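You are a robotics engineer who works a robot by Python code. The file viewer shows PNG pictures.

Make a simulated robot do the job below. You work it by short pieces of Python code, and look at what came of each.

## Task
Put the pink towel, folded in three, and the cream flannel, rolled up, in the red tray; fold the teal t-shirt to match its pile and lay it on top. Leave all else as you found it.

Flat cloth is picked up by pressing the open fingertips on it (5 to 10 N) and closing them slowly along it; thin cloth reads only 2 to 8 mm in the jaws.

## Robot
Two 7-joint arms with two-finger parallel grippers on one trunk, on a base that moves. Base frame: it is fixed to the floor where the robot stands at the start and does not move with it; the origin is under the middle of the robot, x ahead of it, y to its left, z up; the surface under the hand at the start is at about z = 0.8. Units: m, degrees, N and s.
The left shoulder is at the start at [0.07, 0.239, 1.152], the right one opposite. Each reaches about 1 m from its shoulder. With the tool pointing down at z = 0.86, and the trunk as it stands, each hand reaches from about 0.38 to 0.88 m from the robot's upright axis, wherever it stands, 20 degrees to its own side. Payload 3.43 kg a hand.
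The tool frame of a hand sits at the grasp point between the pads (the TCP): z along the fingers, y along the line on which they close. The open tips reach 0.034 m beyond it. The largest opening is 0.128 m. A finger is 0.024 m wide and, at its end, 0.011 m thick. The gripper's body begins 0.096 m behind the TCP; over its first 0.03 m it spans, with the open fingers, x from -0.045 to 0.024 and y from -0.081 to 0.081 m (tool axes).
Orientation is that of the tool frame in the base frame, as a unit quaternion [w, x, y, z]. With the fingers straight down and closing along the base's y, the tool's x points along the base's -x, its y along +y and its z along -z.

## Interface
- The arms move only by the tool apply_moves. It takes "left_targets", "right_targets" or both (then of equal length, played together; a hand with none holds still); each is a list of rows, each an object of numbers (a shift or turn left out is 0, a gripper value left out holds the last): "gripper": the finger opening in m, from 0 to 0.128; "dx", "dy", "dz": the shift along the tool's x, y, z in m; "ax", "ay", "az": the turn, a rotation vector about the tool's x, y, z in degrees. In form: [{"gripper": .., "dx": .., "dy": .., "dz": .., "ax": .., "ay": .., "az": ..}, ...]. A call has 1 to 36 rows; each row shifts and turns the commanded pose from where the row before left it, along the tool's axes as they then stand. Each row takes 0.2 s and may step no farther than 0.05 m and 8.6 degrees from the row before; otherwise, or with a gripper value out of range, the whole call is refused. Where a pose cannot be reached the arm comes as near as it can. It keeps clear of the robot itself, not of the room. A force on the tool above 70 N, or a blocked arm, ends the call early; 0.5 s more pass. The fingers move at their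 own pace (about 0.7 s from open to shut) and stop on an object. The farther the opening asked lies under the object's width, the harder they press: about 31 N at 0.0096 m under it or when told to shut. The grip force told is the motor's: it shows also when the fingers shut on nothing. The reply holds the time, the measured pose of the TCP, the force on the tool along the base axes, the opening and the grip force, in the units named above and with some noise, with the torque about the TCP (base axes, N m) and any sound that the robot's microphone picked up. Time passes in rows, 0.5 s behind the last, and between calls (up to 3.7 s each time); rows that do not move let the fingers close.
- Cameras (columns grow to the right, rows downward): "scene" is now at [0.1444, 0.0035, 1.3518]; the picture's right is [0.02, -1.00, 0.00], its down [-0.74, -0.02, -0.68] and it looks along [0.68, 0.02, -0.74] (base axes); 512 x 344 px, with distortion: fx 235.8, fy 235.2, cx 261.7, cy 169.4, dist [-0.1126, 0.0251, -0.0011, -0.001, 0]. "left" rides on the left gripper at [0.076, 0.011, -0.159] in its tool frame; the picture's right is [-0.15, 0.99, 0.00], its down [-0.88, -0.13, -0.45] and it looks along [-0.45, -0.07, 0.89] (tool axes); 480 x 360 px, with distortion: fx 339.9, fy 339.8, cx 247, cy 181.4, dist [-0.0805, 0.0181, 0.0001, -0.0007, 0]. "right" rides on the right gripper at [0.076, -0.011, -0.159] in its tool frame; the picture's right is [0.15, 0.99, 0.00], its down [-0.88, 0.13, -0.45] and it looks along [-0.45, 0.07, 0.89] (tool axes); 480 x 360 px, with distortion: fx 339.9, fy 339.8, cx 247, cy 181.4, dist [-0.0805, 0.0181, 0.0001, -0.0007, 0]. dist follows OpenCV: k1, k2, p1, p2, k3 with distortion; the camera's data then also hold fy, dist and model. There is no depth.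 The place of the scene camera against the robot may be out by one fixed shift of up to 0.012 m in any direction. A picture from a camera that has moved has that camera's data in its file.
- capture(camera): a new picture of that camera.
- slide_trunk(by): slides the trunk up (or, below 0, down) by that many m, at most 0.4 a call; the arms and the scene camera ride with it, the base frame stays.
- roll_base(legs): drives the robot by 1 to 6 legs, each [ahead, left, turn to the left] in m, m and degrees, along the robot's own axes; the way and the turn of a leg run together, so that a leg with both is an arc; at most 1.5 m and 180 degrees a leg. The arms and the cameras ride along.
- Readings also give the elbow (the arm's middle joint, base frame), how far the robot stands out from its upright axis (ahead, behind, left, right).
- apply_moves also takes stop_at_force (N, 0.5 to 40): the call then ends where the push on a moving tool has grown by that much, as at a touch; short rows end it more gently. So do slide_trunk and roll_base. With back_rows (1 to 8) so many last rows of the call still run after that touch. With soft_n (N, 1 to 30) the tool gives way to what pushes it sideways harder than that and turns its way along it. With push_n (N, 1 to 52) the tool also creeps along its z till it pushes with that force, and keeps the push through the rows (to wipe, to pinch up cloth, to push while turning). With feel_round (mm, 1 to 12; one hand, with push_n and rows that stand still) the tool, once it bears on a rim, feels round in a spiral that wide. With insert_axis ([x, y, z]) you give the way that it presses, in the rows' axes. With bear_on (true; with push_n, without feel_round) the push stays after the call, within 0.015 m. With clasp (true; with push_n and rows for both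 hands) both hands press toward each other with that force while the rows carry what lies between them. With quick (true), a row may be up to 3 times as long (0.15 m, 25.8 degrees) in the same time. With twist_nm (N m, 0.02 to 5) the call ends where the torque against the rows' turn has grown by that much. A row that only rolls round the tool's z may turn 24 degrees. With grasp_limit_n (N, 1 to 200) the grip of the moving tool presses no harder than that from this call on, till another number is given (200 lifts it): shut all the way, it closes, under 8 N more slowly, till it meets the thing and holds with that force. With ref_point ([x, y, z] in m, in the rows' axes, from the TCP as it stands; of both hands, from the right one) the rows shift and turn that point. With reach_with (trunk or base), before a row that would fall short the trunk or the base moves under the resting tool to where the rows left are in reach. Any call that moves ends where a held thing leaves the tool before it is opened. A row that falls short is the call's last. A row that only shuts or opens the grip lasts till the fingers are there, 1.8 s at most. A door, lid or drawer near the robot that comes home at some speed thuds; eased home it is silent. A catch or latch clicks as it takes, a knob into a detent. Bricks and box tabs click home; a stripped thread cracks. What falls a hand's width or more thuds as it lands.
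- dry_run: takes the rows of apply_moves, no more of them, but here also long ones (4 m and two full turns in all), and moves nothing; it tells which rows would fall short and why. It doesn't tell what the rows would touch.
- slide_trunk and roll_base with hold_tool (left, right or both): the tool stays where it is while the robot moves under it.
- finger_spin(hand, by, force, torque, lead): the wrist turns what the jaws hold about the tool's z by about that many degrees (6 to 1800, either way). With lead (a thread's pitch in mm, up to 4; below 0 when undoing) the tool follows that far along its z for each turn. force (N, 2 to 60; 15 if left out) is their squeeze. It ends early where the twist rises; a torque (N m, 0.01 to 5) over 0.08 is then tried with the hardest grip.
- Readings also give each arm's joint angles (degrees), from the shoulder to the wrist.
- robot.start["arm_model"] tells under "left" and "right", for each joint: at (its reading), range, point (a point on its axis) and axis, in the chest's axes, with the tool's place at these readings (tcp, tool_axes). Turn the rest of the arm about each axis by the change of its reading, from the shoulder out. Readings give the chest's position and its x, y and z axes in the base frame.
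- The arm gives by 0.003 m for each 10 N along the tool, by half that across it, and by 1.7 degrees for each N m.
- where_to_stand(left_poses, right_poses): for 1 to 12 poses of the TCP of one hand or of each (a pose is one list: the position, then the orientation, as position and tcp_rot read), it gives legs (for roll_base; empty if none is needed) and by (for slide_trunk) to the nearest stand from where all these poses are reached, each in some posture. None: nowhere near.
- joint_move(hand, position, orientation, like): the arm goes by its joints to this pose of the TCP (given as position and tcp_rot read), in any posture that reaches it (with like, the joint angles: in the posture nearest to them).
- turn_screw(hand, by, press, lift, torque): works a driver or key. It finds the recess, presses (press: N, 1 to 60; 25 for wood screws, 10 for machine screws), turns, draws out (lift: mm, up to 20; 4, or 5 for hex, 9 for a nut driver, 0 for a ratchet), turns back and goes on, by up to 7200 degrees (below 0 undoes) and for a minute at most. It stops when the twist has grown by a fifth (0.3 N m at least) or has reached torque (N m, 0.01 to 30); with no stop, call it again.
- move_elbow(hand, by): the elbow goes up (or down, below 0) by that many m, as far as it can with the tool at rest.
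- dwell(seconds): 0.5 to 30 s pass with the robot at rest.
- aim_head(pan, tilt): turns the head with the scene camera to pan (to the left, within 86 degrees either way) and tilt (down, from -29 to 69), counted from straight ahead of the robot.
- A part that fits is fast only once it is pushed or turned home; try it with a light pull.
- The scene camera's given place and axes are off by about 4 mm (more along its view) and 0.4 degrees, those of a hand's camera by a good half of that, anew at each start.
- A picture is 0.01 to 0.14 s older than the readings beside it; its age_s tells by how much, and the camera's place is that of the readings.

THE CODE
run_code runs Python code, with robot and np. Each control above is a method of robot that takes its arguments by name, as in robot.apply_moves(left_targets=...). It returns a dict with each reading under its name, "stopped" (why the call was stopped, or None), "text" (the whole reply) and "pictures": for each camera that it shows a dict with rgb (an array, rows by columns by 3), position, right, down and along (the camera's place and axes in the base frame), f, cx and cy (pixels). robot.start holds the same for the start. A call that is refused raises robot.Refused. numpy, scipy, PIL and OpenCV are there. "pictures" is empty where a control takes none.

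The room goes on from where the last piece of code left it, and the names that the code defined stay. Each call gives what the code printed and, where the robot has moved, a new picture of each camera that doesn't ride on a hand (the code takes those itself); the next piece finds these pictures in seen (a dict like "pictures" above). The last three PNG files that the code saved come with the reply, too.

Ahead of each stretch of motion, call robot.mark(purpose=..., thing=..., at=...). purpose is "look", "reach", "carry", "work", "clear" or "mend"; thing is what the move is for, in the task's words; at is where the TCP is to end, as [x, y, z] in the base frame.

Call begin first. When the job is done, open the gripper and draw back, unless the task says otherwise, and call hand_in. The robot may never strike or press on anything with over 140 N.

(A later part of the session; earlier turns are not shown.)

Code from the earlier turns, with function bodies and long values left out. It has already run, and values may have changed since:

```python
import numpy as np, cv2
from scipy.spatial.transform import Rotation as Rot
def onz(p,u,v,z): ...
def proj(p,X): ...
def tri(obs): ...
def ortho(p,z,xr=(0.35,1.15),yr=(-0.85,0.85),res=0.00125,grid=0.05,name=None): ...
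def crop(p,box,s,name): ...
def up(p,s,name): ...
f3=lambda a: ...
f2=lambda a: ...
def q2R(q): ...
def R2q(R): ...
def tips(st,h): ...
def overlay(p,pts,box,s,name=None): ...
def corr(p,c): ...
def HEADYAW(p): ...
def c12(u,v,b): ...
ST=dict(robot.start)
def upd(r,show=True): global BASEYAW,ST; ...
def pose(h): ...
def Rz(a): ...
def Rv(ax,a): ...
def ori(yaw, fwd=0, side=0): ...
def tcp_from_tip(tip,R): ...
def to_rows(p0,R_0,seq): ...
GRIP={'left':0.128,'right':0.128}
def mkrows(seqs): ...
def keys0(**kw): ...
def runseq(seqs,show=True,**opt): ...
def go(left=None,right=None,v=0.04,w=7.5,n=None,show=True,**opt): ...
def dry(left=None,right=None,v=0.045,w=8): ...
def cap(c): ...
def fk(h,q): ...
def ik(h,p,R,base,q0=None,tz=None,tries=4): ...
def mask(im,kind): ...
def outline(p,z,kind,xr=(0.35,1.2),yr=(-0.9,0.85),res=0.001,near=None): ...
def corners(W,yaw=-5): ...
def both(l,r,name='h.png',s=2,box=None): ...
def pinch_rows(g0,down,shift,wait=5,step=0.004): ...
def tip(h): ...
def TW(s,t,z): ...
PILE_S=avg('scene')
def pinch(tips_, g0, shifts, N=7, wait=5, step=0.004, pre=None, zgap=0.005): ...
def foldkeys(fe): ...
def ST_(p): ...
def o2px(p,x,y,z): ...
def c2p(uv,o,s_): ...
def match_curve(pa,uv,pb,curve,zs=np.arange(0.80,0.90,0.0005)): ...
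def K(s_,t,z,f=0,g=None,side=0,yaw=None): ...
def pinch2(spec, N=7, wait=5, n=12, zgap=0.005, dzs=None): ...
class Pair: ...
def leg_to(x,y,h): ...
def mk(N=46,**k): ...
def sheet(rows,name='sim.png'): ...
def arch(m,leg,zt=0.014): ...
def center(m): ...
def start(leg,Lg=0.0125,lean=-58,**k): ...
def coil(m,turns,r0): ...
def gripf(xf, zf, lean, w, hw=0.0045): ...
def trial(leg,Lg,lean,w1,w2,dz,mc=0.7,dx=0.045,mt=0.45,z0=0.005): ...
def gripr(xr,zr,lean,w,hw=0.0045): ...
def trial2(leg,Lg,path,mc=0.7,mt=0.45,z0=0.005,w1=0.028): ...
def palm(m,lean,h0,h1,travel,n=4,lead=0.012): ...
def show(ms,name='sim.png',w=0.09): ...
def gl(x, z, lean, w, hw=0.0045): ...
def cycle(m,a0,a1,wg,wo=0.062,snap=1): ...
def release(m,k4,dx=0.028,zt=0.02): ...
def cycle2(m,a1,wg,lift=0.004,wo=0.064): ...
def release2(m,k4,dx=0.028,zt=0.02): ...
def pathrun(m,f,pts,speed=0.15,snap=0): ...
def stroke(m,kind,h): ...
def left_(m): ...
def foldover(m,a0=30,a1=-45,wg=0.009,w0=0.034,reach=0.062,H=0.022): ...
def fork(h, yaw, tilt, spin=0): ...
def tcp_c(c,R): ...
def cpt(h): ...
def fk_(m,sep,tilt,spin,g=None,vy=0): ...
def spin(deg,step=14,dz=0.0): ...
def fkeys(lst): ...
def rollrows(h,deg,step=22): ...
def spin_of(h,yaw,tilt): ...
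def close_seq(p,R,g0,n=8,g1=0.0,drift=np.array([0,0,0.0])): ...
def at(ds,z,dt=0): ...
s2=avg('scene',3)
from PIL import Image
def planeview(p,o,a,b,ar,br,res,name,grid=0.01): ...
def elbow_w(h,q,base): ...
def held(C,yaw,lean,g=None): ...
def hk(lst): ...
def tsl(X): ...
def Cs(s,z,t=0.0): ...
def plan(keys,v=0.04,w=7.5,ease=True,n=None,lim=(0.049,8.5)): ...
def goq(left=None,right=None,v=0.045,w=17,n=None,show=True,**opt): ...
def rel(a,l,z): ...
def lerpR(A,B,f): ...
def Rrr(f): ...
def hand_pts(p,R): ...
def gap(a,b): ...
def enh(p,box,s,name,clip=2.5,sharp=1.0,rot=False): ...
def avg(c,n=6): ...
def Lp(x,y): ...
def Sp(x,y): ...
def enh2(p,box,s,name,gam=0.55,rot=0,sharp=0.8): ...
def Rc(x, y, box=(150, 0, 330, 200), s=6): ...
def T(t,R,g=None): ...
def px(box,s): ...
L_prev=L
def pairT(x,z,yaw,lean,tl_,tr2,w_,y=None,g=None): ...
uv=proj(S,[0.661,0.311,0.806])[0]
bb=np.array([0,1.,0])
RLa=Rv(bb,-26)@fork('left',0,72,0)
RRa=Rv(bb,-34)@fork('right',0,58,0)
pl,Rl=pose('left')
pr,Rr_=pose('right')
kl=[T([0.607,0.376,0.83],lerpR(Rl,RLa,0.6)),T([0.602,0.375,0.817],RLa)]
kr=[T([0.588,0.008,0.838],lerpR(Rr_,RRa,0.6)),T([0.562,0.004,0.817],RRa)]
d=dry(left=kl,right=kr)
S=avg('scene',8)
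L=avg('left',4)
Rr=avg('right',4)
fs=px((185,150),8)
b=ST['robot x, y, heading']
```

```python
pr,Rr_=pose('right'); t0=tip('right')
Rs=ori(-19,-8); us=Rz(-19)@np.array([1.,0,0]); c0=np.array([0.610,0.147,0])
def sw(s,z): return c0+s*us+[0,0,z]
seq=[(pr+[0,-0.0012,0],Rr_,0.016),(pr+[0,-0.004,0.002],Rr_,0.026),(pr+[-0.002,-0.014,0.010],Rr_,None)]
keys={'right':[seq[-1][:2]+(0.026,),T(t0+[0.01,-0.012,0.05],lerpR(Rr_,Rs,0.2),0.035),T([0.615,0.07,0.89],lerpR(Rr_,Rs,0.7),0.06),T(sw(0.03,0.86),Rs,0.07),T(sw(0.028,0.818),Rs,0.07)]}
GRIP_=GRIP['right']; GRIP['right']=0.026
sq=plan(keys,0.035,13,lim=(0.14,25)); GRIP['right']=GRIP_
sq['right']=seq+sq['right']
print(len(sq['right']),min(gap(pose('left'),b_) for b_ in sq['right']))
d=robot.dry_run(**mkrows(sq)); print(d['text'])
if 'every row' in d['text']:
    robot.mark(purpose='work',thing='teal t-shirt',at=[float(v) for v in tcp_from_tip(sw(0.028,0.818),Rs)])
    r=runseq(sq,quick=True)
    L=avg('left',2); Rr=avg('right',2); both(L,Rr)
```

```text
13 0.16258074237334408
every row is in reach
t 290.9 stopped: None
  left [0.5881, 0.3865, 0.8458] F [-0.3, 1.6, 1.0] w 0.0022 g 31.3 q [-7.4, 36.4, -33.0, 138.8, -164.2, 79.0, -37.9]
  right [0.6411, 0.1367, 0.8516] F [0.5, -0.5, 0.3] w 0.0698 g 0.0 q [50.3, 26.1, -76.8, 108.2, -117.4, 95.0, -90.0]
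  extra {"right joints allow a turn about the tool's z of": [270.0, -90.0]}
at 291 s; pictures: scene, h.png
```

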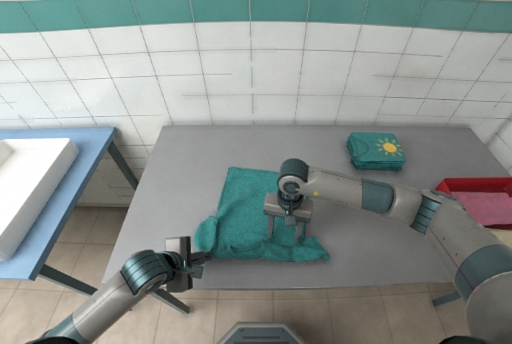

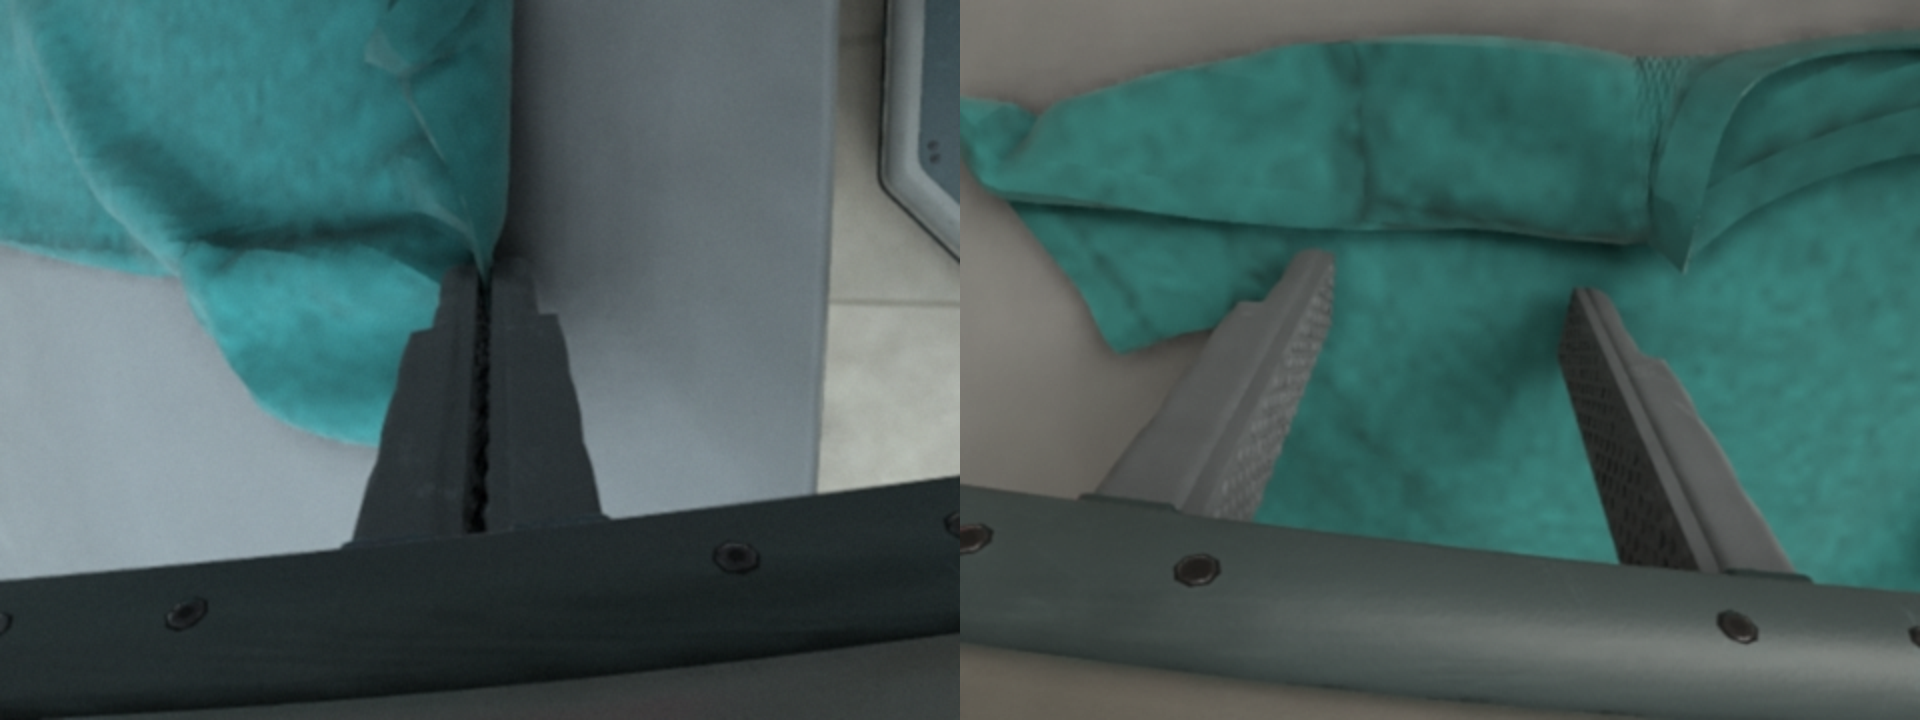

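```python
k=[T(sw(0.016,0.814),Rs),T(sw(0.0,0.816),Rs),T(sw(-0.022,0.827),Rs),T(sw(-0.048,0.834),Rs),T(sw(-0.075,0.828),Rs),T(sw(-0.092,0.818),Rs)]
d=dry(right=k)
sq=plan(keys0(right=k),0.014,6); print(min(gap(pose('left'),b_) for b_ in sq['right']))
if 'every row' in d['text']:
    r=runseq(sq)
    S=avg('scene',4); L=avg('left',2); Rr=avg('right',2); both(L,Rr)
    ortho(S,0.806,(0.45,1.05),(-0.1,0.55),0.0006,0.05,name='o.png');
```

```text
3 rows: every row is in reach
0.08589288680336635
t 293.5 stopped: None
  left [0.5881, 0.3865, 0.8458] F [-0.2, 1.6, 0.9] w 0.0022 g 31.1 q [-7.4, 36.4, -33.0, 138.8, -164.1, 79.0, -37.9]
  right [0.5286, 0.1745, 0.8524] F [1.1, -0.9, 0.6] w 0.0698 g 0.0 q [44.1, 24.4, -81.2, 123.6, -123.8, 99.8, -74.2]
  extra {"right joints allow a turn about the tool's z of": [260.0, -130.0]}
at 294 s; pictures: scene, h.png, o.png
```

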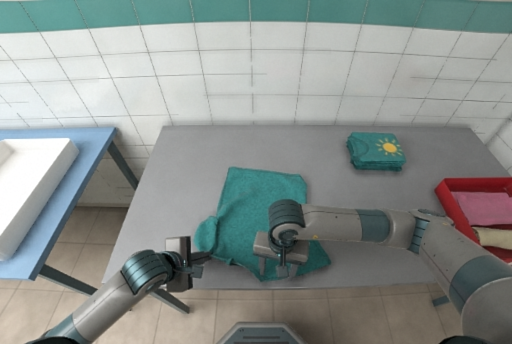

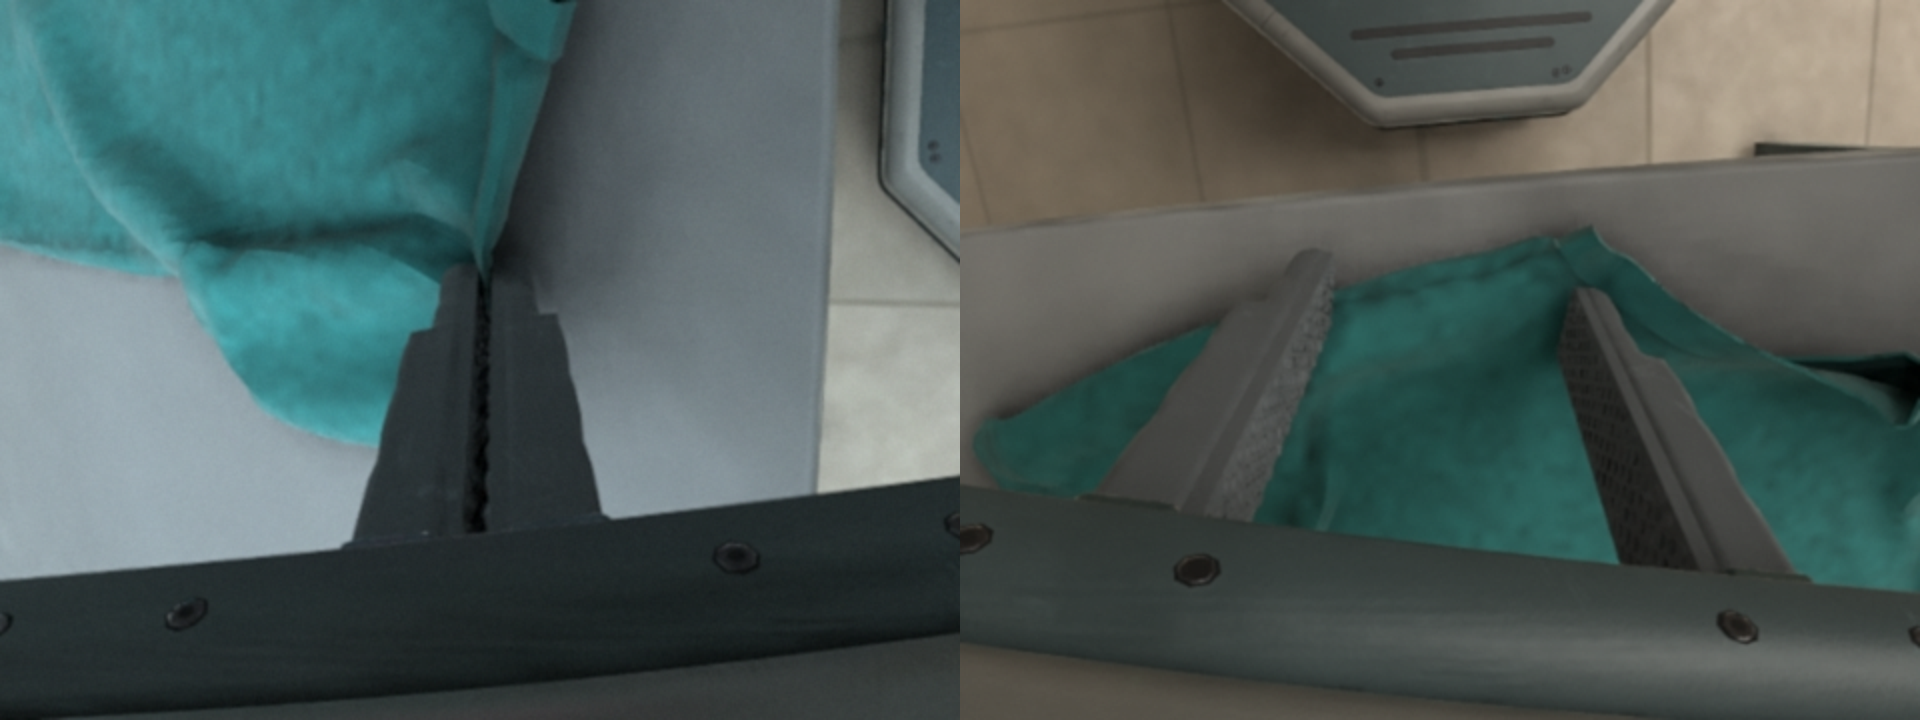

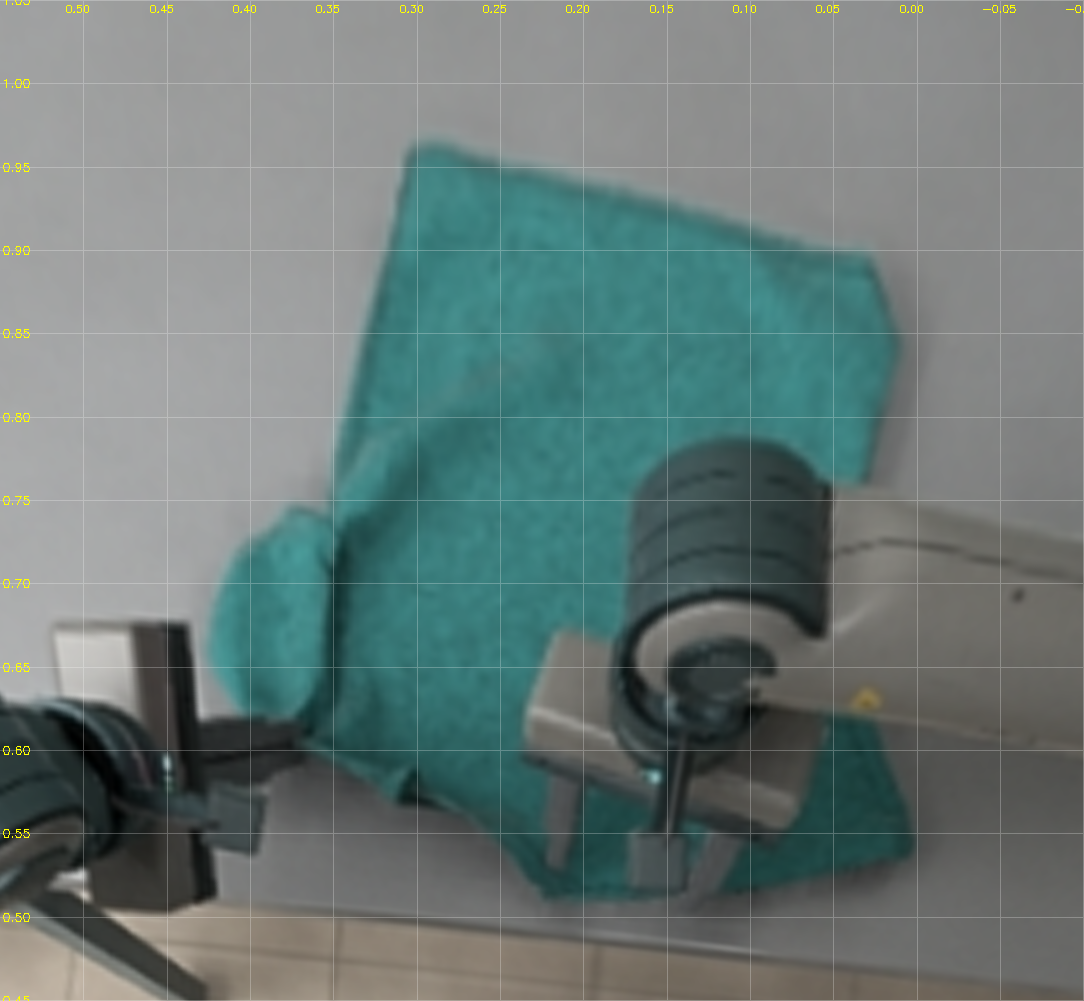

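```python
pl,Rl=pose('left'); pr,Rr_=pose('right'); t0=tip('left')
a1=pl+[-0.012,0.004,-0.001]; a2=pl+[-0.022,0.008,-0.004]
sl=[(a1,Rl,None),(a2,Rl,None),(a2+[-0.003,0.001,0],Rl,0.014),(a2+[-0.009,0.002,0.001],Rl,0.026),(a2+[-0.018,0.005,0.010],Rl,None)]
sr=[(pr+[0,0,0.004],Rr_,None),(pr+[0.002,-0.002,0.015],Rr_,None),(pr+[0.008,-0.008,0.032],Rr_,None),(pr+[0.018,-0.016,0.052],Rr_,None),(pr+[0.035,-0.025,0.072],Rr_,None)]
RLe=ori(-14,0); RRe=ori(-14,12)
keys={'left':[sl[-1][:2]+(0.026,),(a2+[-0.015,0.02,0.05],lerpR(Rl,RLe,0.25),0.035),T([0.635,0.44,0.92],lerpR(Rl,RLe,0.7),0.05),T([0.67,0.44,0.93],RLe,0.06)],
      'right':[sr[-1][:2]+(0.07,),T([0.64,0.12,0.93],lerpR(Rr_,RRe,0.3),0.065),T([0.80,0.13,0.97],lerpR(Rr_,RRe,0.75),0.055),T([0.88,0.17,0.98],RRe,0.05)]}
g_=dict(GRIP); GRIP['left']=0.026
sq=plan(keys,0.04,13,lim=(0.14,25)); GRIP.update(g_)
sq['left']=sl+sq['left']; sq['right']=sr+sq['right']
print(len(sq['left']),min(gap(a_,b_) for a_,b_ in zip(sq['left'],sq['right'])))
d=robot.dry_run(**mkrows(sq)); print(d['text'])
```

```text
16 0.09383548461038496
left hand would fall short: row 6, 7, 8, 9, 10 (row 6: joint 4, 5 at its end (1 is at the shoulder); short by 0.003 m and 1.0 degrees; another posture of the arm reaches the last pose; with reach_with the robot looks for a place from which the rows are in reach)
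at 294 s; pictures: scene
```

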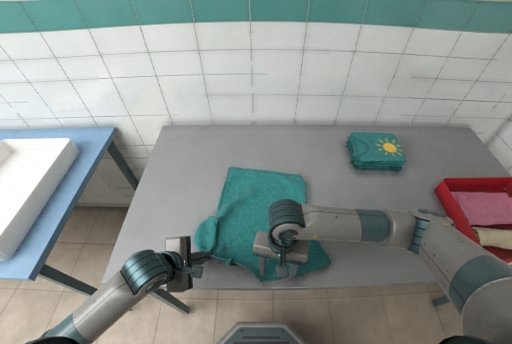

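```python
def RLl(lean,tilt=72,sp=0): return Rv([0,1,0],-lean)@fork('left',0,tilt,sp)
t0=tip('left')
sl=[T(t0+[-0.012,0.004,-0.001],RLl(25)),T(t0+[-0.022,0.008,-0.004],RLl(24)),T(t0+[-0.025,0.009,-0.004],RLl(23),0.014),T(t0+[-0.031,0.010,-0.003],RLl(20),0.026),T(t0+[-0.036,0.012,0.008],RLl(14))]
keys={'left':[sl[-1][:2]+(0.026,),T(t0+[-0.03,0.02,0.045],RLl(2,76,-15),0.035),T([0.635,0.44,0.92],lerpR(RLl(2,76,-15),RLe,0.65),0.05),T([0.67,0.44,0.93],RLe,0.06)],
      'right':[sr[-1][:2]+(0.07,),T([0.64,0.12,0.93],lerpR(Rr_,RRe,0.3),0.065),T([0.80,0.13,0.97],lerpR(Rr_,RRe,0.75),0.055),T([0.88,0.17,0.98],RRe,0.05)]}
g_=dict(GRIP); GRIP['left']=0.026
sq=plan(keys,0.04,13,lim=(0.14,25)); GRIP.update(g_)
sq['left']=sl+sq['left']; sq['right']=sr+sq['right']
print(len(sq['left']),min(gap(a_,b_) for a_,b_ in zip(sq['left'],sq['right'])), [round(np.degrees(Rot.from_matrix(a_[1].T@b_[1]).magnitude())) for a_,b_ in zip(sq['left'][:-1],sq['left'][1:])])
d=robot.dry_run(**mkrows(sq)); print(d['text'])
if 'every row' in d['text']:
    robot.mark(purpose='reach',thing='teal t-shirt',at=[0.67,0.41,0.85])
    r=runseq(sq,quick=True)
    S=avg('scene',6); L=avg('left',4); Rr=avg('right',4); both(L,Rr)
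    ortho(S,0.806,(0.45,1.05),(-0.1,0.55),0.0006,0.05,name='o.png');
```

```text
16 0.09287128359836655 [1, 1, 3, 6, 4, 7, 7, 12, 12, 12, 12, 12, 12, 9, 4]
every row is in reach
t 298.3 stopped: None
  left [0.6704, 0.4385, 0.9634] F [0.0, 0.3, 0.4] w 0.06 g 0.1 q [51.4, 47.9, -63.6, 128.4, -112.1, 102.2, -115.5]
  right [0.8728, 0.1741, 1.0132] F [-0.2, 0.5, 0.0] w 0.0498 g 0.0 q [75.4, 13.1, -79.8, 84.4, -116.7, 92.5, -104.1]
  extra {"left joints allow a turn about the tool's z of": [60.0, -290.0], "right joints allow a turn about the tool's z of": [300.0, -70.0]}
at 298 s; pictures: scene, h.png, o.png
```

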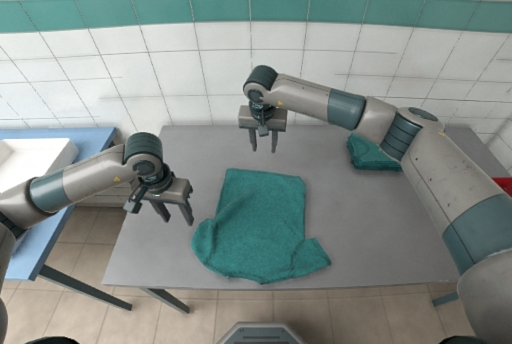

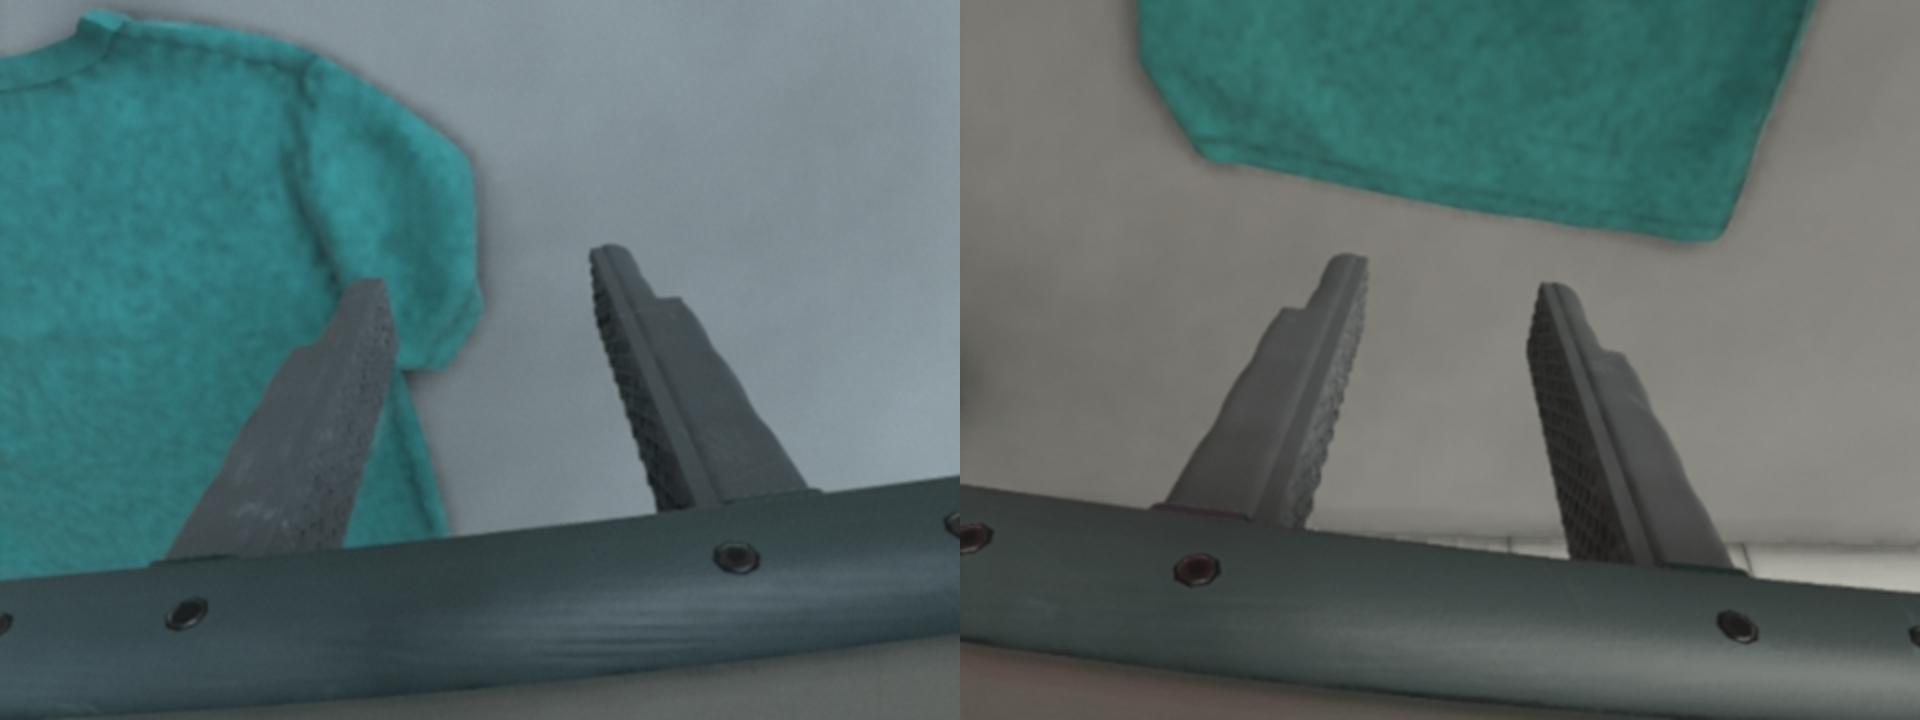

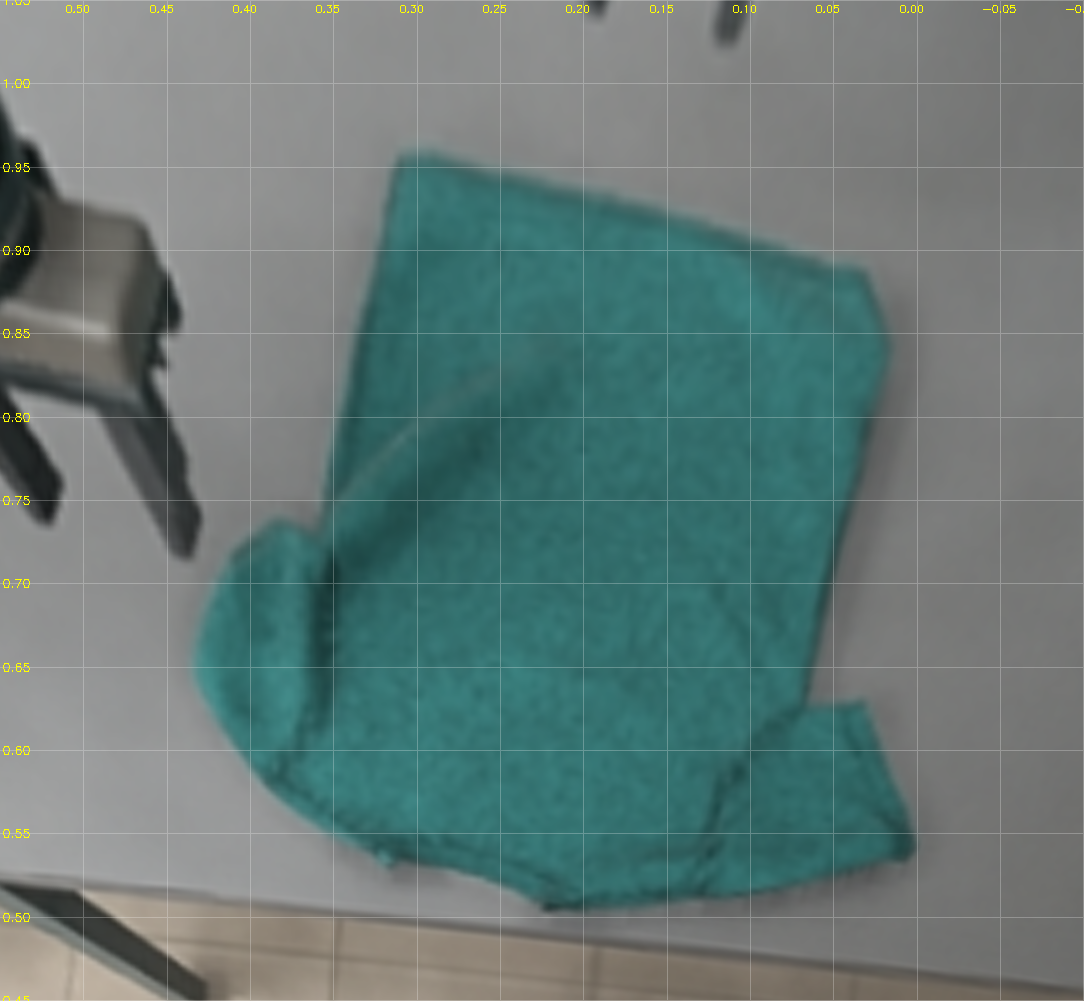

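```python
SO=np.array([0.519,0.268,0]); SY=-15.7; sa=Rz(SY)@np.array([1.,0,0]); sb=Rz(SY)@np.array([0,1.,0])
def SW(a,b_,z): return SO+a*sa+b_*sb+np.array([0,0,z])
def AB(X): X=np.array(X,float); return np.round([(X-SO)@sa,(X-SO)@sb,X[2]],3)
def sview(p,z,ar,br,res,name,O=None,A=None,B=None,grid=0.02,lines=(0.085,-0.085),gam=0.75):
    O=SO if O is None else O; A=sa if A is None else A; B=sb if B is None else B
    As=np.arange(ar[1],ar[0],-res); Bs=np.arange(br[1],br[0],-res)
    AA,BB=np.meshgrid(As,Bs,indexing='ij')
    X=O+AA.ravel()[:,None]*A+BB.ravel()[:,None]*B+np.array([0,0,z])
    uv=proj(p,X).reshape(AA.shape+(2,)).astype(np.float32)
    src=p['rgbf'] if 'rgbf' in p else p['rgb'].astype(np.float32)
    src=src+0.7*(src-cv2.GaussianBlur(src,(0,0),1.3))
    im=cv2.remap(np.ascontiguousarray(src.astype(np.float32)),uv[...,0],uv[...,1],cv2.INTER_CUBIC)
    im=np.clip(np.clip(im/185.,0,1)**gam*255,0,255).astype(np.uint8); ov=im.copy()
    for a_ in np.arange(np.ceil(ar[0]/grid)*grid,ar[1],grid):
        i=int(round((ar[1]-a_)/res)); cv2.line(ov,(0,i),(im.shape[1],i),(0,0,0),1)
    for b_ in np.arange(np.ceil(br[0]/grid)*grid,br[1],grid):
        j=int(round((br[1]-b_)/res)); cv2.line(ov,(j,0),(j,im.shape[0]),(0,0,0),1)
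    im=cv2.addWeighted(ov,0.12,im,0.88,0)
    for a_ in np.arange(np.ceil(ar[0]/grid)*grid,ar[1],grid):
        i=int(round((ar[1]-a_)/res)); cv2.putText(im,f'{a_:.2f}',(2,i+4),0,0.4,(160,0,0),1)
    for b_ in np.arange(np.ceil(br[0]/grid)*grid,br[1],grid):
        j=int(round((br[1]-b_)/res)); cv2.putText(im,f'{b_:.2f}',(j-16,12),0,0.33,(160,0,0),1)
    for b_ in lines:
        j=int(round((br[1]-b_)/res))
        for i in range(0,im.shape[0],12): cv2.line(im,(j,i),(j,i+4),(255,0,0),1)
    if name: Image.fromarray(im).save(name)
    return im
A_=sview(S,0.808,(-0.04,0.46),(-0.28,0.26),0.0005,'o.png')
B_=sview(L,0.812,(-0.02,0.26),(0.0,0.24),0.00035,None); C_=sview(Rr,0.808,(0.2,0.48),(-0.2,0.2),0.00035,None)
Image.fromarray(np.hstack([B_[:798],C_[:798]])).save('c.png')
PO=np.array([0.957,-0.316,0]); pa=Rz(-8)@np.array([1.,0,0]); pb=Rz(-8)@np.array([0,1.,0])
ims=[sview(p_,0.865,(-0.14,0.14),(-0.15,0.15),0.0005,None,PO,pa,pb,lines=()) for p_ in (PILE_S,s2,L_prev)]
Image.fromarray(np.hstack(ims)).save('d.png')
```

```text
at 298 s; pictures: o.png, c.png, d.png
```

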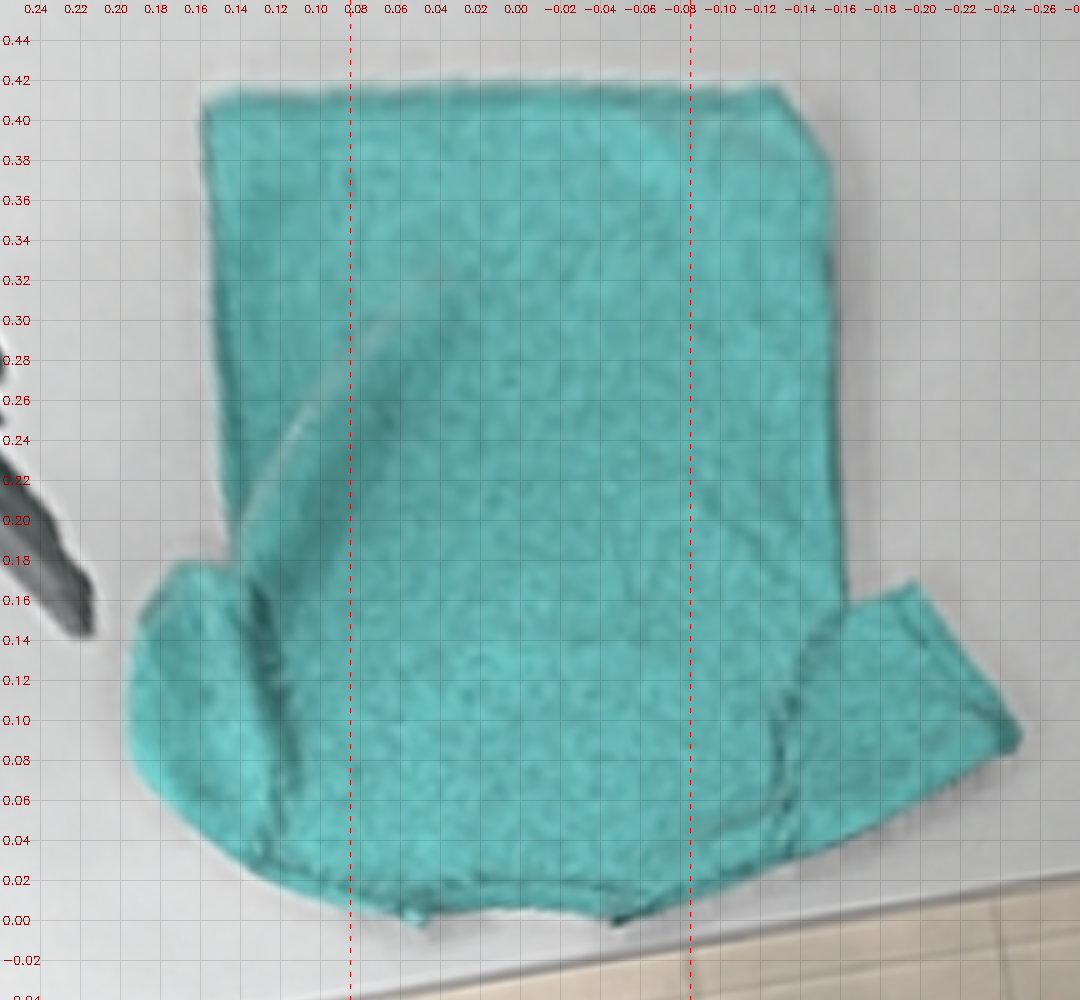

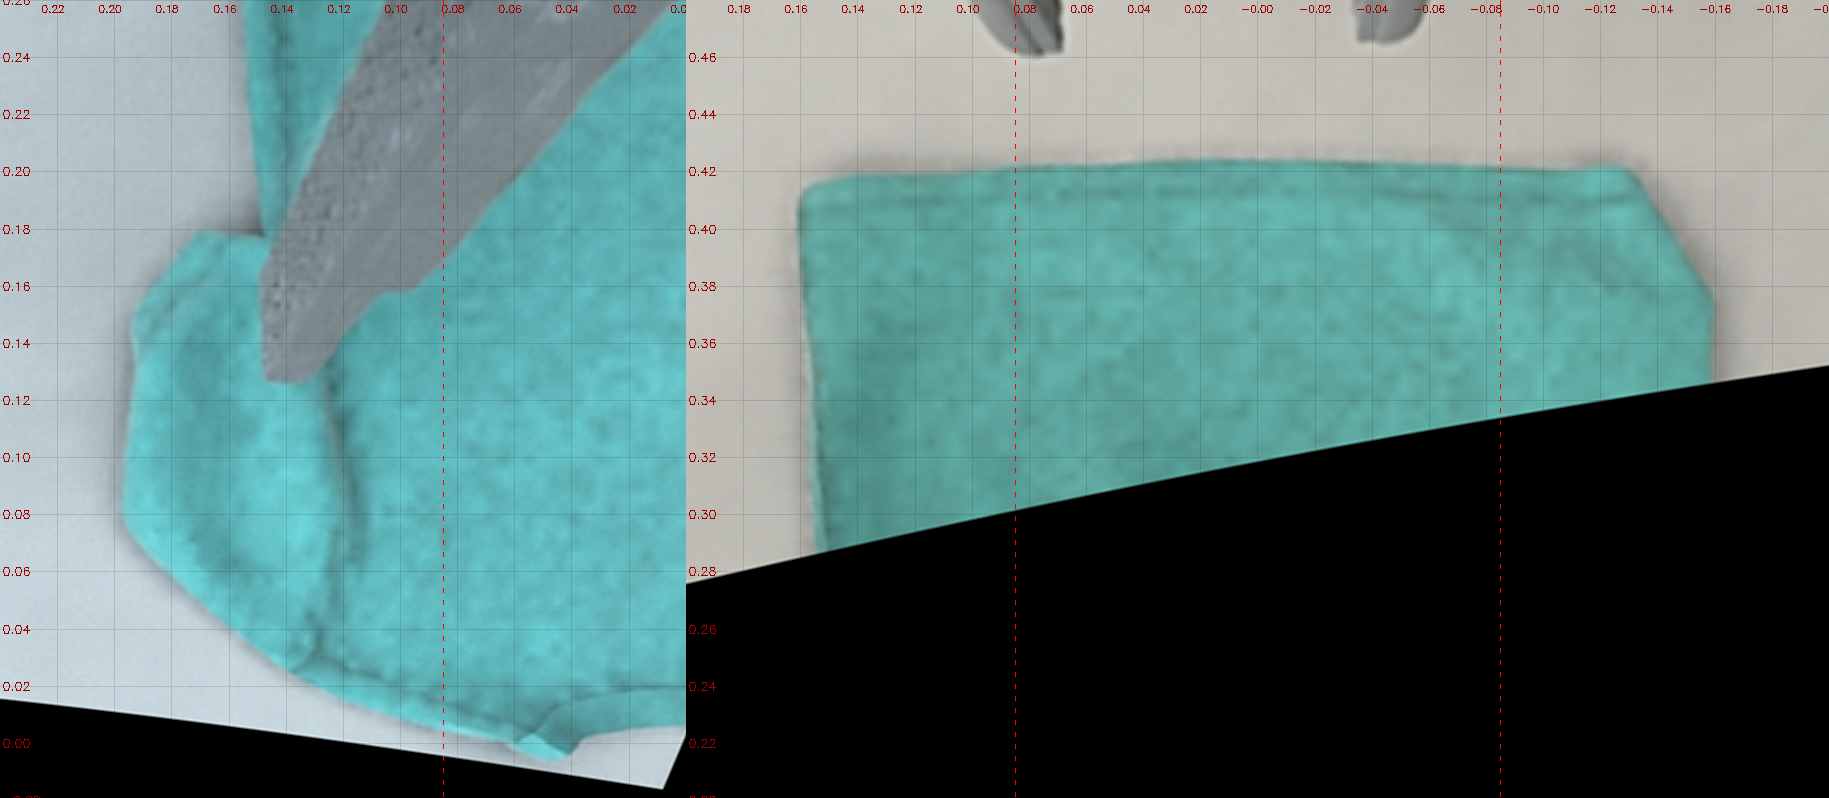

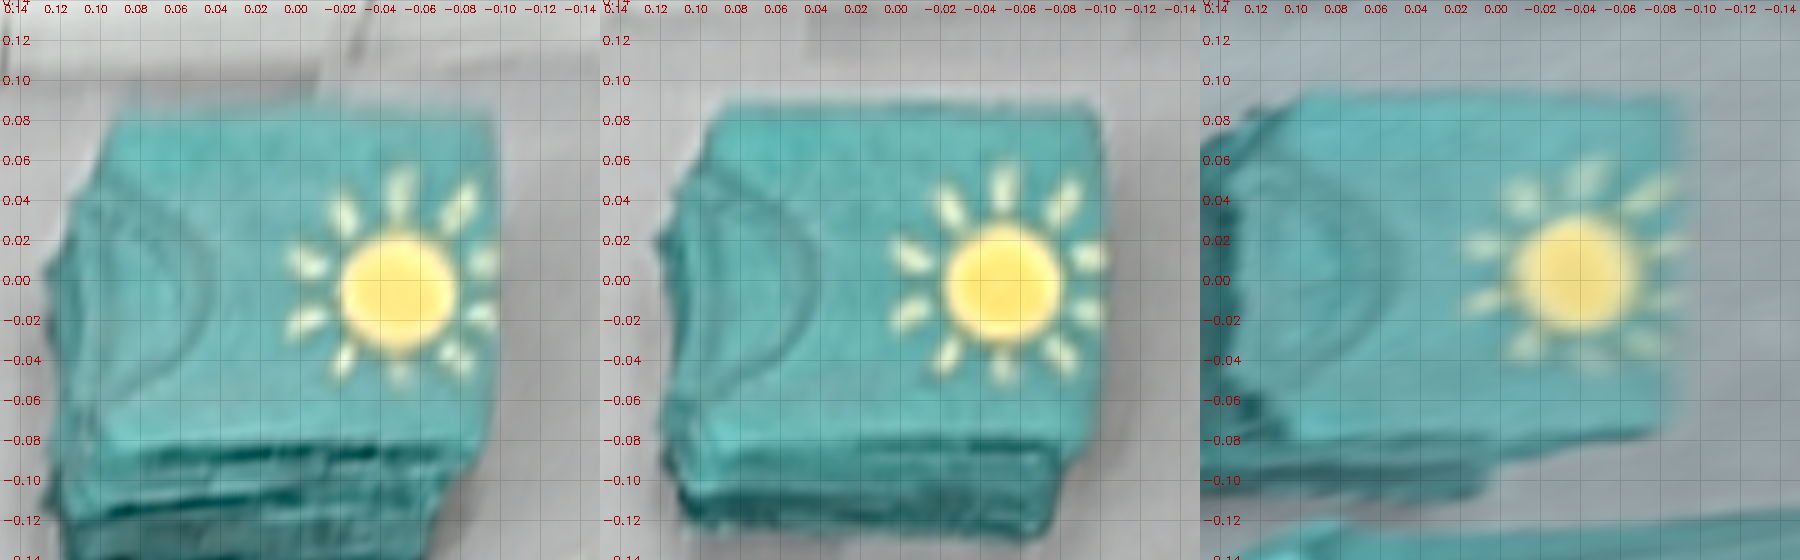

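```python
def pinch3(spec,N=6,wait=4,zgap=0.004,steps=None):
    # spec {hand:(tip,R,shift along tool y)}; descend, press, close with a firm last step
    seqs=plan({h:[pose(h)+(None,),(tcp_from_tip(np.array(s_[0])-zgap*s_[1][:,2],s_[1]),s_[1],None)] for h,s_ in spec.items()},v=0.012,w=5,ease=False)
    rows=mkrows(seqs); n=int(np.ceil((max(GRIP[h] for h in spec)-0.014)/0.005))
    for h,s_ in spec.items():
        rr=rows[h+'_targets']; rr+=[dict(dz=0.0) for _ in range(wait)]; g0=GRIP[h]
        gs=list(np.linspace(g0,0.015,n+1)[1:])+[0.0075,0.0]; last=g0
        for g in gs: rr.append(dict(gripper=float(g),dy=float(s_[2]*(last-g)/g0))); last=g
        rr+=[dict(dz=0.0),dict(dz=0.0)]; GRIP[h]=0.0
    return upd(robot.apply_moves(**rows,push_n=N))
# outer (+b) finger a little lower
RLp=ori(SY,0,-4); RRp=ori(SY,12,-4)
print('tool y',RLp[:,1],RRp[:,1])
tL=SW(0.074,0.183,0.807); tR=SW(0.397,0.147,0.8075)
kl=[T(tL+[0,0,0.05],RLp,0.046),T(tL+[0,0,0.022],RLp,0.044)]
kr=[T(tR+[-0.005,-0.01,0.05],RRp,0.044),T(tR+[-0.003,0,0.018],RRp,0.042)]
d=dry(left=kl+[T(tL,RLp)],right=kr+[T(tR,RRp)])
for side in (10,20,30,40):
    R=ori(SY,0,side); print(side,ik('left',tcp_from_tip(SW(0.074,0.0,0.82),R),R,b,None,tries=2),ik('right',tcp_from_tip(SW(0.397,0.05,0.82),ori(SY,12,side)),ori(SY,12,side),b,None,tries=1))
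```

```text
tool y [ 0.26994128  0.96034668 -0.06975647] [ 0.28390337  0.95642211 -0.06823213]
6 rows: right hand would fall short: row 6 (row 6: the arm would meet the robot's body; short by 0.015 m and 0.0 degrees; the last pose is in reach with the trunk moved by -0.05 m; with reach_with the robot looks for a place from which the rows are in reach)
10 (np.float64(0.0), array([  47.,   16.,  -83.,  117., -131.,  112.,  -96.])) (np.float64(0.0), array([  63.,    8.,  -82.,   67., -123.,   70., -112.]))
20 (np.float64(0.0), array([  56.,   10.,  -96.,  112., -124.,  112.,  -86.])) (np.float64(0.0), array([  60.,   13.,  -78.,   71., -121.,   62., -116.]))
30 (np.float64(0.0), array([  62.,    3., -106.,  105., -116.,  112.,  -80.])) (np.float64(0.0), array([  56.,   17.,  -74.,   73., -117.,   53., -124.]))
40 (np.float64(0.0), array([  66.,   -5., -114.,   98., -109.,  112.,  -77.])) (np.float64(0.0), array([  51.,   20.,  -68.,   72., -109.,   47., -136.]))
at 298 s; pictures: scene
```

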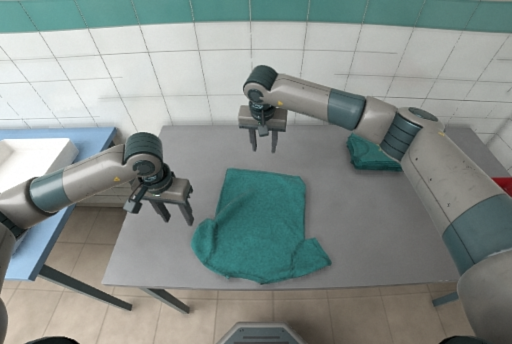

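```python
for lean in (18,22,26):
    RRp=ori(SY,lean,-4); tR=SW(0.401,0.147,0.805+0.012*np.sin(np.radians(lean)))
    kr=[T(tR+[-0.01,-0.01,0.05],RRp,0.044),T(tR-0.018*RRp[:,2],RRp,0.042)]
    d=dry(left=kl+[T(tL,RLp)],right=kr+[T(tR+[0,0.005,-0.004],RRp)])
    if 'every row' in d['text']: break
print(lean)
if 'every row' in d['text']:
    robot.mark(purpose='reach',thing='teal t-shirt',at=[float(v) for v in tcp_from_tip(tL,RLp)])
    r=go(left=kl,right=kr)
    L=avg('left',3); Rr=avg('right',3); both(L,Rr)
```

```text
6 rows: every row is in reach
18
t 301.2 stopped: None
  left [0.64, 0.4264, 0.8637] F [0.4, 0.6, 0.5] w 0.0436 g 0.1 q [40.9, 48.3, -68.4, 125.2, -123.6, 89.8, -119.9]
  right [0.9303, 0.3081, 0.8575] F [-0.6, 0.5, 0.3] w 0.0418 g 0.1 q [67.5, -15.6, -89.9, 37.8, -127.5, 73.4, -109.2]
  extra {"left joints allow a turn about the tool's z of": [60.0, -310.0], "right joints allow a turn about the tool's z of": [290.0, -60.0]}
at 301 s; pictures: scene, h.png
```

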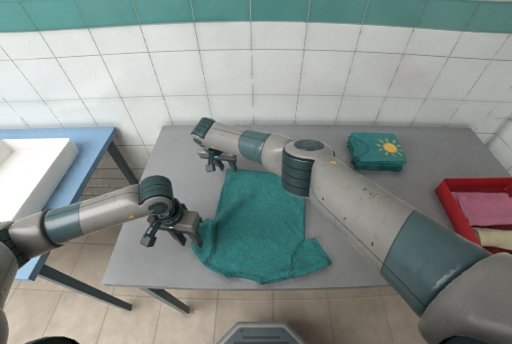

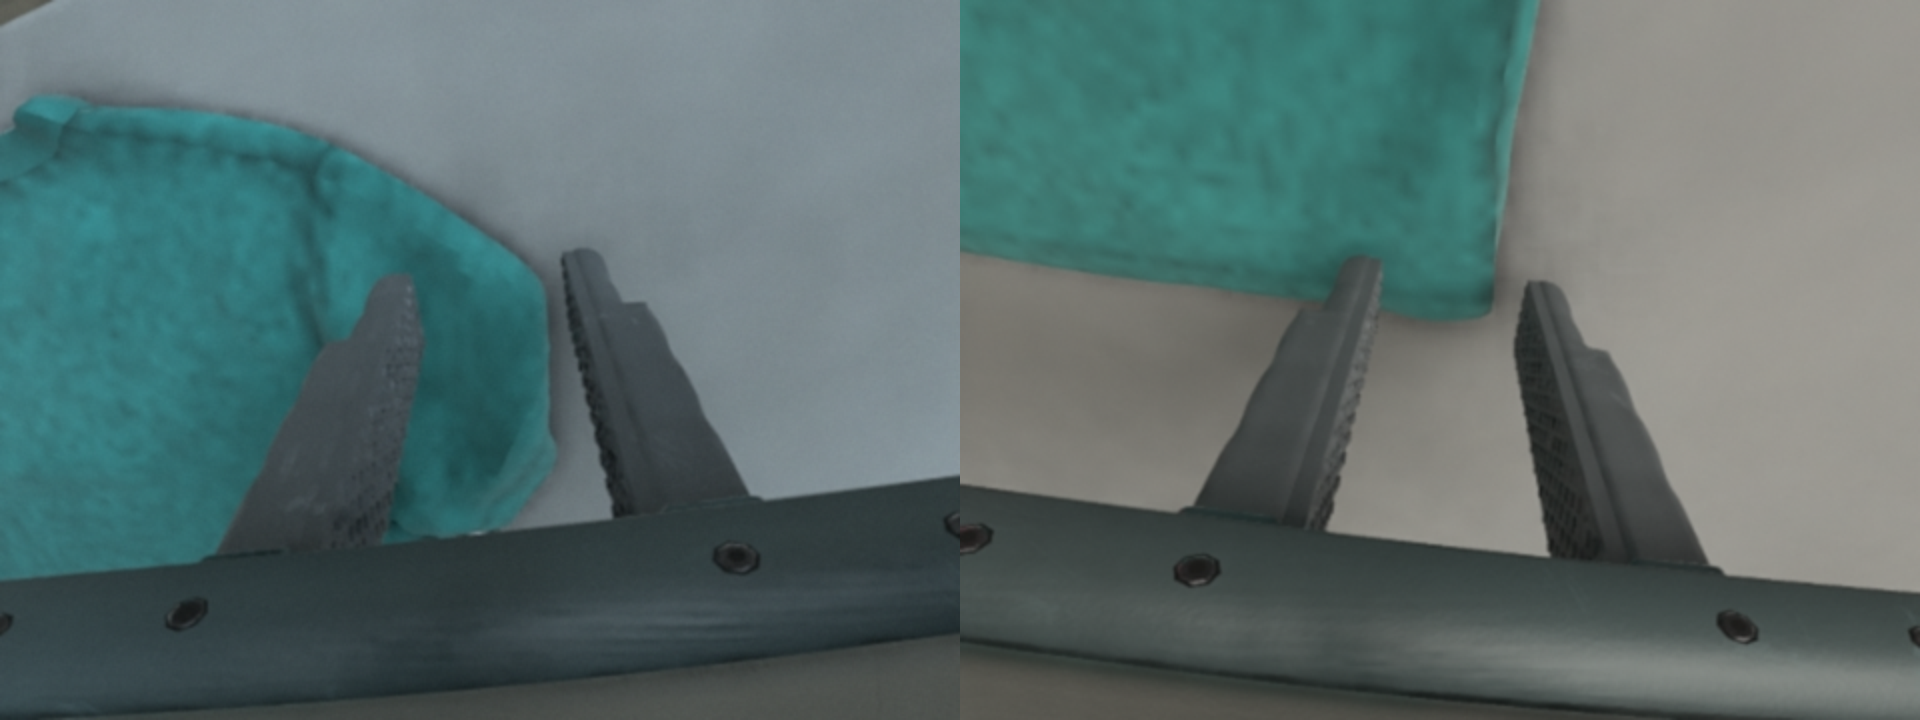

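```python
r=pinch3({'left':(tL+[0,0,0.001],RLp,-0.004),'right':(tR,RRp,-0.015)},N=6)
print(AB(tip('left')),AB(tip('right')))
L=avg('left',3); Rr=avg('right',3); both(L,Rr)
```

```text
t 304.6 stopped: None
  left [0.6394, 0.4225, 0.8358] F [0.7, 1.8, 5.8] w 0.0036 g 23.3 q [39.0, 47.2, -69.7, 122.1, -126.0, 86.9, -121.3]
  right [0.9335, 0.2923, 0.8377] F [-0.9, 1.8, 5.7] w 0.0032 g 31.6 q [66.2, -15.3, -90.6, 35.0, -127.3, 70.9, -111.6]
  extra {'left_mean force': [0.57, 1.95, 5.95], 'right_mean force': [-0.58, 1.73, 5.38], "left joints allow a turn about the tool's z of": [60.0, -320.0], "right joints allow a turn about the tool's z of": [290.0, -60.0]}
[0.074 0.179 0.802] [0.403 0.133 0.805]
at 305 s; pictures: scene, h.png
```

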